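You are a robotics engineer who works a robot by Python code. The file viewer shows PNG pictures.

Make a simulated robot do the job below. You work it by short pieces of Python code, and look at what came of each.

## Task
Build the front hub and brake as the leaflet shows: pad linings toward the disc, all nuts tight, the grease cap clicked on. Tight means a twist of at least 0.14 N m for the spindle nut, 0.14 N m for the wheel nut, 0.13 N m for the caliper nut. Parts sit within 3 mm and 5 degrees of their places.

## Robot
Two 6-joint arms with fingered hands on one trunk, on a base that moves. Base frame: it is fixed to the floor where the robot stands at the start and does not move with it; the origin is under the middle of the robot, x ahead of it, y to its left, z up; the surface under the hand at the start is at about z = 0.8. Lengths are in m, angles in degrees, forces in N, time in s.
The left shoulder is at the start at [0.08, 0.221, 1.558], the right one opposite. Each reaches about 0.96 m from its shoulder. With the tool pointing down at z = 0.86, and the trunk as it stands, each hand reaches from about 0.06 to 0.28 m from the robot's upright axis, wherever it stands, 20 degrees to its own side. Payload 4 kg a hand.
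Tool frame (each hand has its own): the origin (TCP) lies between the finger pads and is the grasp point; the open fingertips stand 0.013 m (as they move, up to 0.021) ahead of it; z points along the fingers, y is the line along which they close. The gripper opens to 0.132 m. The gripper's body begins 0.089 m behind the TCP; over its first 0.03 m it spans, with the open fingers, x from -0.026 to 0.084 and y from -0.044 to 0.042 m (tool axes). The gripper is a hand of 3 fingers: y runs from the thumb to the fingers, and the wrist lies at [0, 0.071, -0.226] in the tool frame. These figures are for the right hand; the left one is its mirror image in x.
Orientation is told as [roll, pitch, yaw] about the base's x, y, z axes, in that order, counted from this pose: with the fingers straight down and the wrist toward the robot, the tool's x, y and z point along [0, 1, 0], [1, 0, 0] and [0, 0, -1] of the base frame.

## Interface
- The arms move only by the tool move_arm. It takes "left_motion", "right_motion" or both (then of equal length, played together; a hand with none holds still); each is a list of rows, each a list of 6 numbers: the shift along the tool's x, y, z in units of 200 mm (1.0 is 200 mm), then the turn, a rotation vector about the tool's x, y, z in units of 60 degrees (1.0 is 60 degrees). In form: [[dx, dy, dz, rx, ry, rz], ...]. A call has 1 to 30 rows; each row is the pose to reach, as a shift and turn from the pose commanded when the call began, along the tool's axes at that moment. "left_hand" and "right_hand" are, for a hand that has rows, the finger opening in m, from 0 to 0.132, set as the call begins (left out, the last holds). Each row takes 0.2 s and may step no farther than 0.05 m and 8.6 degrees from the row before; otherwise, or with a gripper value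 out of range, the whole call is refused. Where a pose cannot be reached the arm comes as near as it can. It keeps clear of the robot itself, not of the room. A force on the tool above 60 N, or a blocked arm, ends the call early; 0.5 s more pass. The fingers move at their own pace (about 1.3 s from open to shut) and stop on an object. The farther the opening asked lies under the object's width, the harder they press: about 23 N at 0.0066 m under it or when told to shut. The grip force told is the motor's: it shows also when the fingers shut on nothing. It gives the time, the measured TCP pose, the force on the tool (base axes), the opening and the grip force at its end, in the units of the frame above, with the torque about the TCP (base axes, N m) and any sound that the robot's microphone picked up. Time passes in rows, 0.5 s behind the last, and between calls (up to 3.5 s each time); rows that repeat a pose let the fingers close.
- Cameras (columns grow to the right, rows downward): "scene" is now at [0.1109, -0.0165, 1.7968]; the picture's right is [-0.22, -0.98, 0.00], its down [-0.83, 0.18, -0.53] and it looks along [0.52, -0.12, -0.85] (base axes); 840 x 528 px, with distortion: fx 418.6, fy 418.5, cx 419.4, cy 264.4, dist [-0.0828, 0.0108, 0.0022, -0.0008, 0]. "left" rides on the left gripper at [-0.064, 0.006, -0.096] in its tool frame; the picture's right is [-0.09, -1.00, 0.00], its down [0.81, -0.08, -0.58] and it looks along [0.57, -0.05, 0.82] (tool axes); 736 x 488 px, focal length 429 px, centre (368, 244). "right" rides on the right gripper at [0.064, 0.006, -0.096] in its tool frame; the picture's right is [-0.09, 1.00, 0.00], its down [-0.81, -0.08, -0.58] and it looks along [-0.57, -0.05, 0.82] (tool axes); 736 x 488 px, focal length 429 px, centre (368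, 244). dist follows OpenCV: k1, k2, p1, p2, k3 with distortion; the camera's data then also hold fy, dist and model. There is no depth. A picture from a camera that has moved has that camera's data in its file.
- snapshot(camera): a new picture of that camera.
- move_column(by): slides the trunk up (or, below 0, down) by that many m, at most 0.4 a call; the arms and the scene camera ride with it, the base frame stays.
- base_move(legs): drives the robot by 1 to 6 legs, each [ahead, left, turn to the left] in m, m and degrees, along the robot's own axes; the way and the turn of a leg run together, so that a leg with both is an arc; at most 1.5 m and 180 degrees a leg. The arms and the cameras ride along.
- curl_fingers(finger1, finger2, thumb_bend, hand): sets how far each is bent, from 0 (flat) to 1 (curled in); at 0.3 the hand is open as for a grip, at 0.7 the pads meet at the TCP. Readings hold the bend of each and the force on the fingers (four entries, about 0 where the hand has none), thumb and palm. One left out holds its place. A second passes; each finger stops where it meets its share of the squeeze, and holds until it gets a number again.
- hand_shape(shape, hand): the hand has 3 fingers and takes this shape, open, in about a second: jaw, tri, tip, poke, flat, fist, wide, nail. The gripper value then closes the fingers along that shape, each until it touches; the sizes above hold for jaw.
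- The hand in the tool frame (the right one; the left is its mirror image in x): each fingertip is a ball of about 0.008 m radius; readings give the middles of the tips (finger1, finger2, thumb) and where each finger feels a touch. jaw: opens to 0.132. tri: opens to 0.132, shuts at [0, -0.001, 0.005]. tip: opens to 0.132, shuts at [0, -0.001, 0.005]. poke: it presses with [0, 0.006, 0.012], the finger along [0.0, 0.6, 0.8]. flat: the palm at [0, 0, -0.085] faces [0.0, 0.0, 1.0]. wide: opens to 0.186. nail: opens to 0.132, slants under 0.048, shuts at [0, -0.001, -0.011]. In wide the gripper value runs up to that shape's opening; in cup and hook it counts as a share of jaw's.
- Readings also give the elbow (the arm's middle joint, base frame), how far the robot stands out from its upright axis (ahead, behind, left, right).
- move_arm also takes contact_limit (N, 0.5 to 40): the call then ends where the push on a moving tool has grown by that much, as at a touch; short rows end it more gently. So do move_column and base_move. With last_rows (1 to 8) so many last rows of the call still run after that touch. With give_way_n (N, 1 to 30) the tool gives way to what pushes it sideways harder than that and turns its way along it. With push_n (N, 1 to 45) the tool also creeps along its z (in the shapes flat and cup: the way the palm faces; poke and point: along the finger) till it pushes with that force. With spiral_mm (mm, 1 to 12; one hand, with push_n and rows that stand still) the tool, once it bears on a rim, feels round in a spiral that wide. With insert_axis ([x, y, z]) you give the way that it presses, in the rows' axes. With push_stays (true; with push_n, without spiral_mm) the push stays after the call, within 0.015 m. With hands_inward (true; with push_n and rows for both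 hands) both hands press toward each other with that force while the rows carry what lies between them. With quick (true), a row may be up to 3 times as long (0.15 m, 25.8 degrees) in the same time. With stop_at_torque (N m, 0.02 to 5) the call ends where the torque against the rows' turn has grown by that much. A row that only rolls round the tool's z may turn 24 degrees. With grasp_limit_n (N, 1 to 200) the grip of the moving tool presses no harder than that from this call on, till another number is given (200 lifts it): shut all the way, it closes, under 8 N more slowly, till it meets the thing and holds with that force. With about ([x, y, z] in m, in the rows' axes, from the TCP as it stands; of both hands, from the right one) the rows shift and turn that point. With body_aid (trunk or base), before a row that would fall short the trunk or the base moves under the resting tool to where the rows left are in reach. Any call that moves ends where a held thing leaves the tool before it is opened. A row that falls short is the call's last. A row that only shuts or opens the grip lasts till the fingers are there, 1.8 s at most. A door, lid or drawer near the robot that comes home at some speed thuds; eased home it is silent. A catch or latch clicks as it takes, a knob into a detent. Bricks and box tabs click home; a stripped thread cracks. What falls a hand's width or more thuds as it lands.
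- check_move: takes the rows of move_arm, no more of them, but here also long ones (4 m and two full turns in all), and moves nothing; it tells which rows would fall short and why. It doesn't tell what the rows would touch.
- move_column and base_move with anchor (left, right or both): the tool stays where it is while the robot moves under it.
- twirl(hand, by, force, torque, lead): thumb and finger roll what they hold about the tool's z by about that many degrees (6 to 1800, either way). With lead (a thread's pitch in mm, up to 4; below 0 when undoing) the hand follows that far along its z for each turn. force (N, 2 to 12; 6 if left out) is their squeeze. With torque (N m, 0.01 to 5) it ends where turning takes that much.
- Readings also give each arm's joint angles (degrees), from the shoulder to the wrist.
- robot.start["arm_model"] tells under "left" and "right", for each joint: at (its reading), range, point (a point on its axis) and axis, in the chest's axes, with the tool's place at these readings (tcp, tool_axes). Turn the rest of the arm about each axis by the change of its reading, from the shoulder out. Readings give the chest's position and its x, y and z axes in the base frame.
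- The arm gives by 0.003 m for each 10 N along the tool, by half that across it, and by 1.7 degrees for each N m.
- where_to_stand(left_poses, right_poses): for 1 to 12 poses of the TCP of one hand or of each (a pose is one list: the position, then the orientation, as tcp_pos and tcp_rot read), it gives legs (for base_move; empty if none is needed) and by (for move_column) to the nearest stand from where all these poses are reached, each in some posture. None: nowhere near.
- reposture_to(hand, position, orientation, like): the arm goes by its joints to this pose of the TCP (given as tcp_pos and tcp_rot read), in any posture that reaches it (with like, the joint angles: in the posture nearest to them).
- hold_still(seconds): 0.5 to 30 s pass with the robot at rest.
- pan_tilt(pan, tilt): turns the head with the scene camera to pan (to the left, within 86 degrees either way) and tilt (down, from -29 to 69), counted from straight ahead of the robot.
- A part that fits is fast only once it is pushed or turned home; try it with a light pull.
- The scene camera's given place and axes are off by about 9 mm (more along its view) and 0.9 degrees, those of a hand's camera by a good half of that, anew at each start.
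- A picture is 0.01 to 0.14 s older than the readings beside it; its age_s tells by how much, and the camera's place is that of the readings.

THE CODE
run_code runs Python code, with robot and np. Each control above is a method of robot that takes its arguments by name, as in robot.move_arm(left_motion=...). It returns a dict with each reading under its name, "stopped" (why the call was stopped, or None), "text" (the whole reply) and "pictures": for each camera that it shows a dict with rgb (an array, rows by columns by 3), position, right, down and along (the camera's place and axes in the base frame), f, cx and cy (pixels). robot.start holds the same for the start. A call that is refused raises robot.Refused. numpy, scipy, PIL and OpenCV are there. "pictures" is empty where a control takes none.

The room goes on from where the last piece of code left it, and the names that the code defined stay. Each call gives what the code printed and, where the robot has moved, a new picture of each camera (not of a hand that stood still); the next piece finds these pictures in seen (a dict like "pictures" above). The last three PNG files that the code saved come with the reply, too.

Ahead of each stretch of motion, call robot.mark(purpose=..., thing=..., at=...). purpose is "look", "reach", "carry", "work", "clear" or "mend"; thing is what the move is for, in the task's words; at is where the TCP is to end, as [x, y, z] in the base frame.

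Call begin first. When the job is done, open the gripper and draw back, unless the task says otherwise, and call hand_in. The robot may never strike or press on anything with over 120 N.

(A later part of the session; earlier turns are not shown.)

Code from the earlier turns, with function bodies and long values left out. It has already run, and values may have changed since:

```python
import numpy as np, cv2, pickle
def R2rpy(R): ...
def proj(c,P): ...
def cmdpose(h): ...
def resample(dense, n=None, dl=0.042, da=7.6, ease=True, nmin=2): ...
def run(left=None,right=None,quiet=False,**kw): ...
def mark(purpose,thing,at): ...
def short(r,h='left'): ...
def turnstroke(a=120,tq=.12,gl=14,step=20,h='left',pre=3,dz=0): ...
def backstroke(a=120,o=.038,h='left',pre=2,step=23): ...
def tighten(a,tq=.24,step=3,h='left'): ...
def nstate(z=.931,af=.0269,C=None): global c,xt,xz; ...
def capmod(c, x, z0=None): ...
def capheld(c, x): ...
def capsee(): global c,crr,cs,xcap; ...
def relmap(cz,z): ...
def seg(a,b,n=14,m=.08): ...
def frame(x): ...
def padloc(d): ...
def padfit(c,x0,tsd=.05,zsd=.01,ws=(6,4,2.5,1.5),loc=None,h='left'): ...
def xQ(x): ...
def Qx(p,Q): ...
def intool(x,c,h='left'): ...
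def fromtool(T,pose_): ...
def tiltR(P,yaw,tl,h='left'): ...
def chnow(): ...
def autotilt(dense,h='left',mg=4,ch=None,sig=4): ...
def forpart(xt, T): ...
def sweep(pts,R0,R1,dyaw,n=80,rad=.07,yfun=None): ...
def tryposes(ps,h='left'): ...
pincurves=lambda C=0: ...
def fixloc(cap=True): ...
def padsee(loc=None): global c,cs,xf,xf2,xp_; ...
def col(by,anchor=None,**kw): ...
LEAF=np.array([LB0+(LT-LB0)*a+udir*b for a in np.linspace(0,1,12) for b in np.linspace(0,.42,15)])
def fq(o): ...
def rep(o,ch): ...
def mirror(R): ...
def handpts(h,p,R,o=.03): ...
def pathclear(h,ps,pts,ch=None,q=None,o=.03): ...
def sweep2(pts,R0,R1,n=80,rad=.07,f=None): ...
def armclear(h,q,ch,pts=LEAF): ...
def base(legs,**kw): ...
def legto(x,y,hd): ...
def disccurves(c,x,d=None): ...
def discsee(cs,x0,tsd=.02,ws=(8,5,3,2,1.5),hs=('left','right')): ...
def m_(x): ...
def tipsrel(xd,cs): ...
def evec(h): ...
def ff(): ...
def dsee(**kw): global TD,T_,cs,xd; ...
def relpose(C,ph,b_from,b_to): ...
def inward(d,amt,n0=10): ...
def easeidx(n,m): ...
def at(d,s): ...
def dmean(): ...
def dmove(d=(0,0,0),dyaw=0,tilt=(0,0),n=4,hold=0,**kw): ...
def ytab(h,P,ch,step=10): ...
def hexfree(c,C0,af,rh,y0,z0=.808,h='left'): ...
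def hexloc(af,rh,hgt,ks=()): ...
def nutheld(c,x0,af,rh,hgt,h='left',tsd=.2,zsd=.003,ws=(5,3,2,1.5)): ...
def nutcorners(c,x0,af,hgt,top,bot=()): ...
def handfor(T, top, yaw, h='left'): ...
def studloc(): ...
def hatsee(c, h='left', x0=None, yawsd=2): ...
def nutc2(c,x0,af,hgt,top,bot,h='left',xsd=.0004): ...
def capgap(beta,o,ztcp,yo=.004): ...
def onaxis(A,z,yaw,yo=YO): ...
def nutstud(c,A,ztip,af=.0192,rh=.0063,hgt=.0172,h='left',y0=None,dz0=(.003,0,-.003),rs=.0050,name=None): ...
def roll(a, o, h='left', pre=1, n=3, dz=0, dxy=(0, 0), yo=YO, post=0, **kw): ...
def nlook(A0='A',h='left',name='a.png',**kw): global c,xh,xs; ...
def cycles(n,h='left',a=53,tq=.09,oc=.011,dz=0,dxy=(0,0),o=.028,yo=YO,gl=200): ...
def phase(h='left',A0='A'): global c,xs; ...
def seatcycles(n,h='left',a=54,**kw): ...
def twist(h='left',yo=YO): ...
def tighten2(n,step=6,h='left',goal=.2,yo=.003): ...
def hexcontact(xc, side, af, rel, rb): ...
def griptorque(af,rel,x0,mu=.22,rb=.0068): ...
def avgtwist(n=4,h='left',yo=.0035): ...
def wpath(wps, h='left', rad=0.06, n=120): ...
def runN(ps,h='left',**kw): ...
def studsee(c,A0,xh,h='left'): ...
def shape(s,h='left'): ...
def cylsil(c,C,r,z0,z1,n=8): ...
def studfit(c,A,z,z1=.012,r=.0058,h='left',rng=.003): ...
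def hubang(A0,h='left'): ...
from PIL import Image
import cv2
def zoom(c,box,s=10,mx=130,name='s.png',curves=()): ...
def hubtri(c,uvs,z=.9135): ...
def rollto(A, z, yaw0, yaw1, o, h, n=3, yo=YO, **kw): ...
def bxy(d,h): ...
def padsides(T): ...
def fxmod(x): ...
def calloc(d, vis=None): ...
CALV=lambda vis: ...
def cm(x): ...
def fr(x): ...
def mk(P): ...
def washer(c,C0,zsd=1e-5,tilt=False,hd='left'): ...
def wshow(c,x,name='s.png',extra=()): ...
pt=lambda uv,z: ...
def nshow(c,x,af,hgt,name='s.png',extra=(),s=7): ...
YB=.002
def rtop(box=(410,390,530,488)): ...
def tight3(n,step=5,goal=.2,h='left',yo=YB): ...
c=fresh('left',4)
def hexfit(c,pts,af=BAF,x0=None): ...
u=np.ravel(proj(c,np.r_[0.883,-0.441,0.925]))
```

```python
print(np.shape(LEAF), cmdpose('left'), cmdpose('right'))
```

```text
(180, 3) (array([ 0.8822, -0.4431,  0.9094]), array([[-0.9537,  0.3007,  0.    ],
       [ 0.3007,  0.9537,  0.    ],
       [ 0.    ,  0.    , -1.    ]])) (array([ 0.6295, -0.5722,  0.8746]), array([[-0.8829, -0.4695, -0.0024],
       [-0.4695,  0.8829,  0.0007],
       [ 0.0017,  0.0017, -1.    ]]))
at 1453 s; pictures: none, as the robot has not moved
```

```python
p0,R0=cmdpose('left'); y0=R2rpy(R0)[2]
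psA=[(p0,R0)]*2+[(p0+[0,0,d],R0) for d in (.012,.035,.065)]
pB=p0+[0,0,.065]
psB=resample(wpath([(pB,y0),(pB+[-.01,.03,.03],y0),([.78,-.25,1.03],y0),([.70,-.10,1.03],y0)]),dl=.04)
print(len(psB)); tryposes(psA+psB,'left'); print(pathclear('left',psA,LEAF,o=.028)); print(pathclear('left',psB,LEAF,o=.132))
print([np.round(p,3).tolist() for p,_ in psB])
```

```text
12
17 {'err': np.float64(0.0), 'margin': np.float64(0.7), 'jump': np.float64(10.8), 'elbow': 48, 'q': array([  -2.,  -15.,    0.,  136.,   45., -114.,  110.])} every row is in reach left fingertips at the last pose, as now bent (base frame): [[0.716, -0.089, 1.039], [0.692, -0.085, 1.04], [0.696, -0.112, 1.04]]
arm 0.057 hand 0.038 margin 36 err 0.0 q [-31, 35, 62, 36, -79, 115]
arm 0.080 hand 0.045 margin 1 err 0.0 q [-2, -15, 136, 45, -114, 110]
[[0.876, -0.428, 0.987], [0.863, -0.398, 1.004], [0.846, -0.366, 1.012], [0.828, -0.334, 1.017], [0.809, -0.302, 1.022], [0.791, -0.27, 1.026], [0.774, -0.237, 1.029], [0.756, -0.205, 1.03], [0.738, -0.172, 1.03], [0.721, -0.139, 1.03], [0.707, -0.113, 1.03], [0.7, -0.1, 1.03]]
at 1453 s; pictures: scene
```

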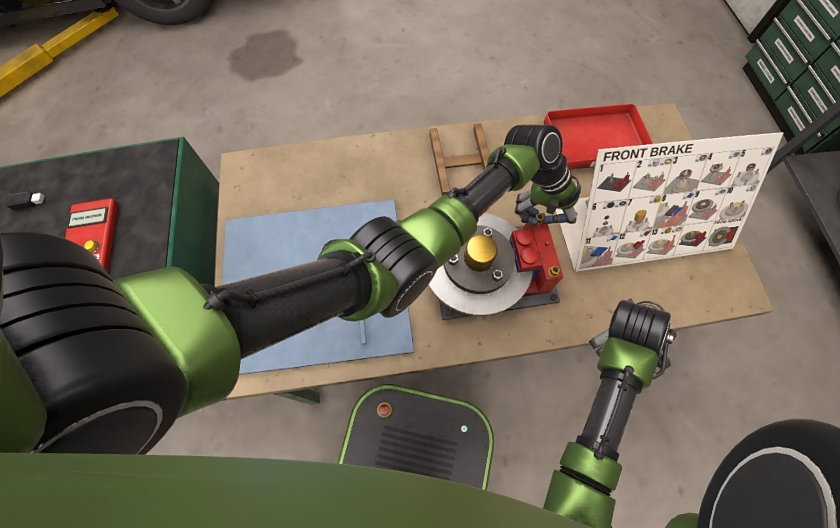

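```python
psB=resample(wpath([(pB,y0),(pB+[-.008,.03,.028],y0),([.84,-.27,1.01],y0),([.79,-.09,1.0],y0)]),dl=.04)
ok=tryposes(psA+psB,'left'); print(pathclear('left',psB,LEAF,o=.132))
assert ok
mark('clear','far caliper nut',[.79,-.09,1.0])
r=run(left=psA,left_hand=.028)
assert not r['stopped']
r=run(left=psB,right=[cmdpose('right')]*len(psB),left_hand=.132,right_hand=.132)
```

```text
16 {'err': np.float64(0.0), 'margin': np.float64(0.3), 'jump': np.float64(10.2), 'elbow': 48, 'q': array([   4.,   -4.,    0.,  120.,   45., -115.,  102.])} every row is in reach left fingertips at the last pose, as now bent (base frame): [[0.806, -0.08, 1.009], [0.782, -0.075, 1.01], [0.786, -0.102, 1.01]]
arm 0.081 hand 0.045 margin 0 err 0.0 q [4, -4, 120, 45, -115, 102]
!! off from commanded left [0.0009 0.003  0.0006] 72.50012699967527
t=1455.8 stopped=None
 left pos [0.8831, -0.4401, 0.975] rot [0.2, 0.2, 72.5] F [0.9, -0.4, 0.1] T [0.02, -0.02, -0.01] open 0.0290 grip 0.1
 left joints allow a turn about the tool's z of: [60.0, -50.0]
!! off from commanded left [-0.0002  0.0013 -0.0025] 72.50012699967526
t=1459.4 stopped=None
 left pos [0.7898, -0.0887, 0.9975] rot [0.2, 0.2, 72.5] F [-0.5, 0.8, -0.7] T [-0.04, 0.0, -0.02] open 0.1313 grip 0.1
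 right pos [0.631, -0.5706, 0.8743] rot [0.2, -0.1, 118.0] F [0.2, 0.5, 0.9] T [-0.02, -0.01, 0.01] open 0.1319 grip 0.1
 left joints allow a turn about the tool's z of: [0.0, -70.0]
 right joints allow a turn about the tool's z of: [80.0, -20.0]
at 1459 s; pictures: scene, right, left
```

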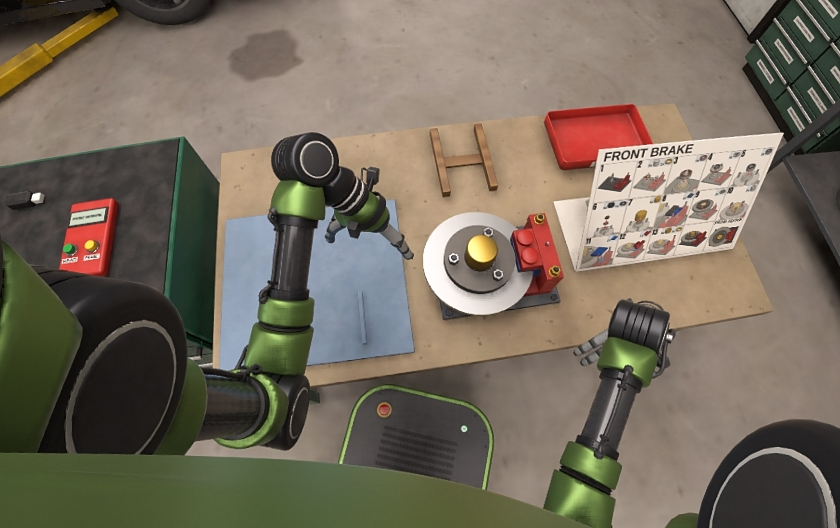

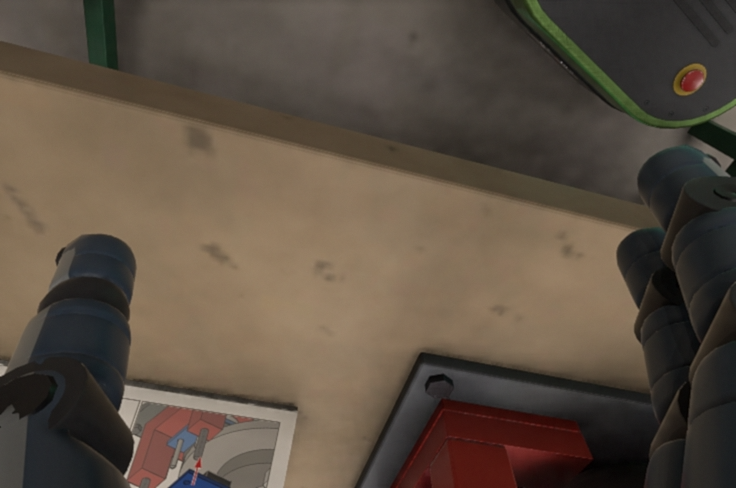

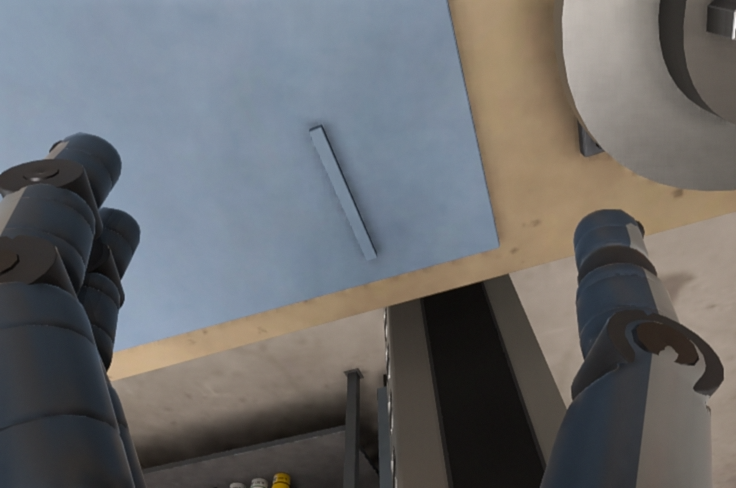

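```python
ims=[]
for i in range(4):
    s=robot.snapshot(camera='scene'); pic=s['pictures']['scene'] if 'pictures' in s else s; ims.append(np.asarray(pic['rgb']).astype(float))
im=np.mean(ims,0)
def crop(b,s,name):
    Image.fromarray(cv2.resize(np.clip(im[b[1]:b[3],b[0]:b[2]],0,255).astype('uint8'),None,fx=s,fy=s,interpolation=cv2.INTER_CUBIC)).save(name)
crop((410,195,580,330),7,'a.png'); crop((570,125,790,280),6,'b.png')
```

```text
at 1459 s; pictures: a.png, b.png
```

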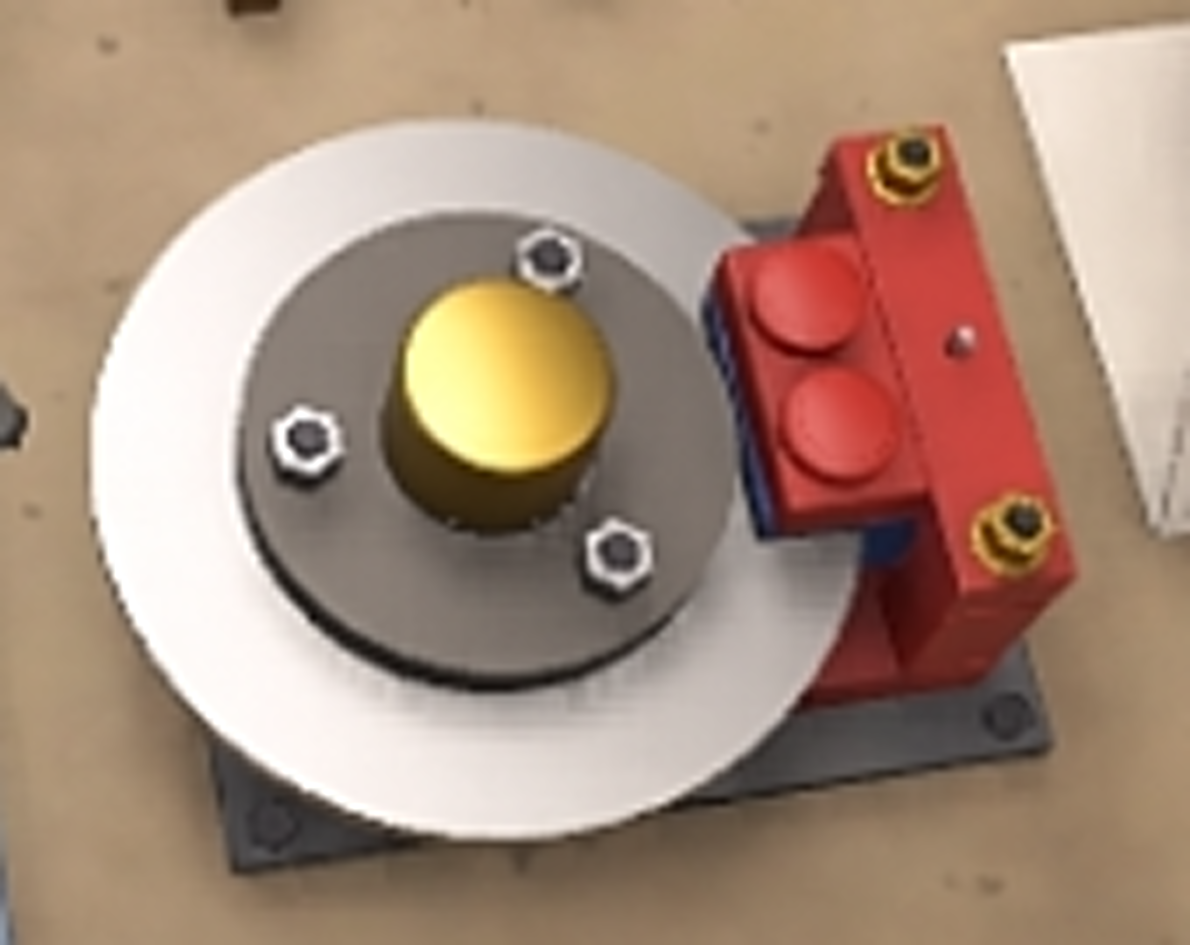

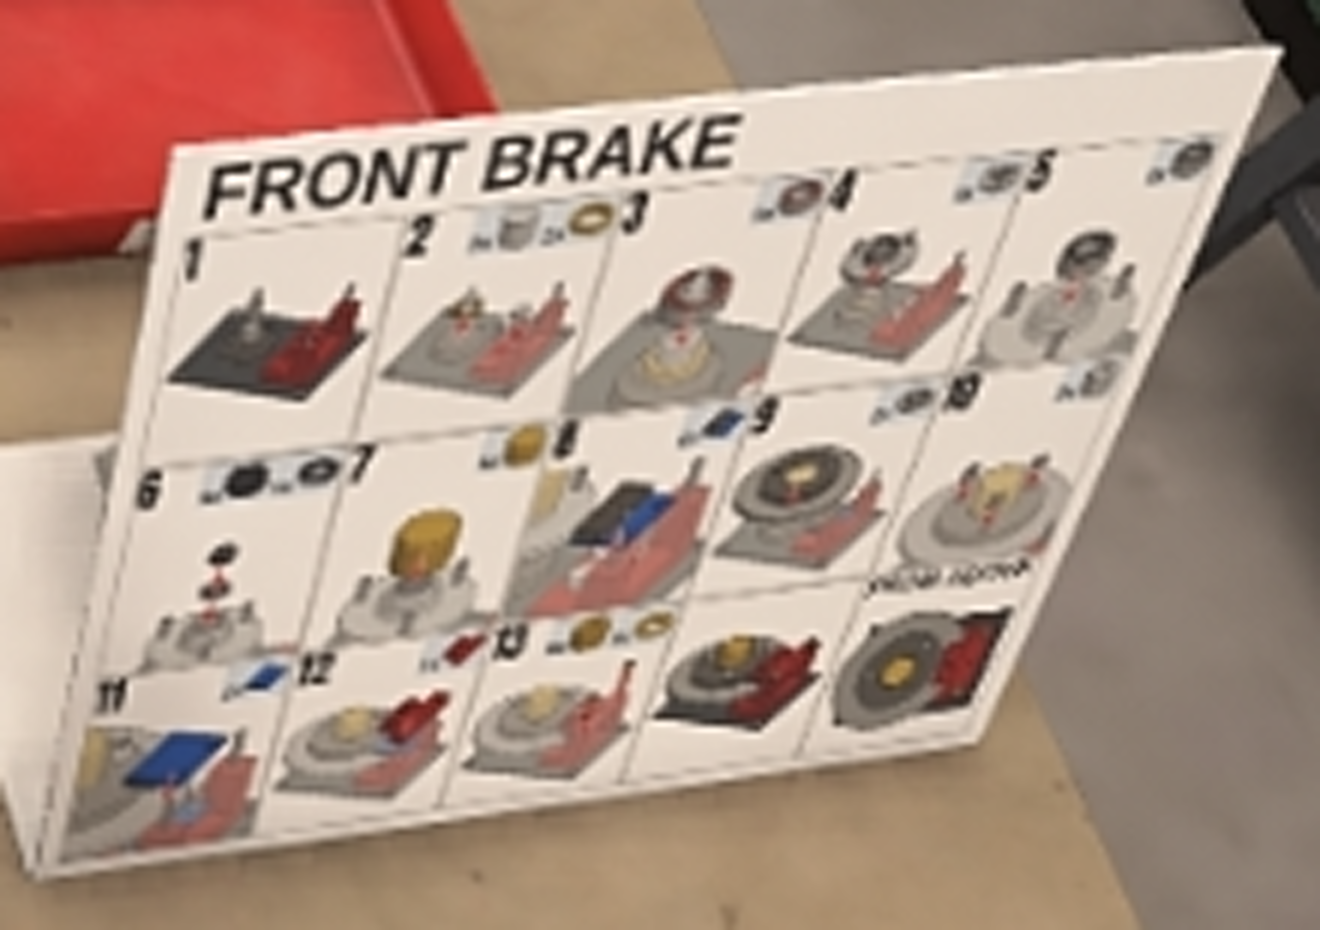

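Request:
hand_in()

```text
Handed in.
```

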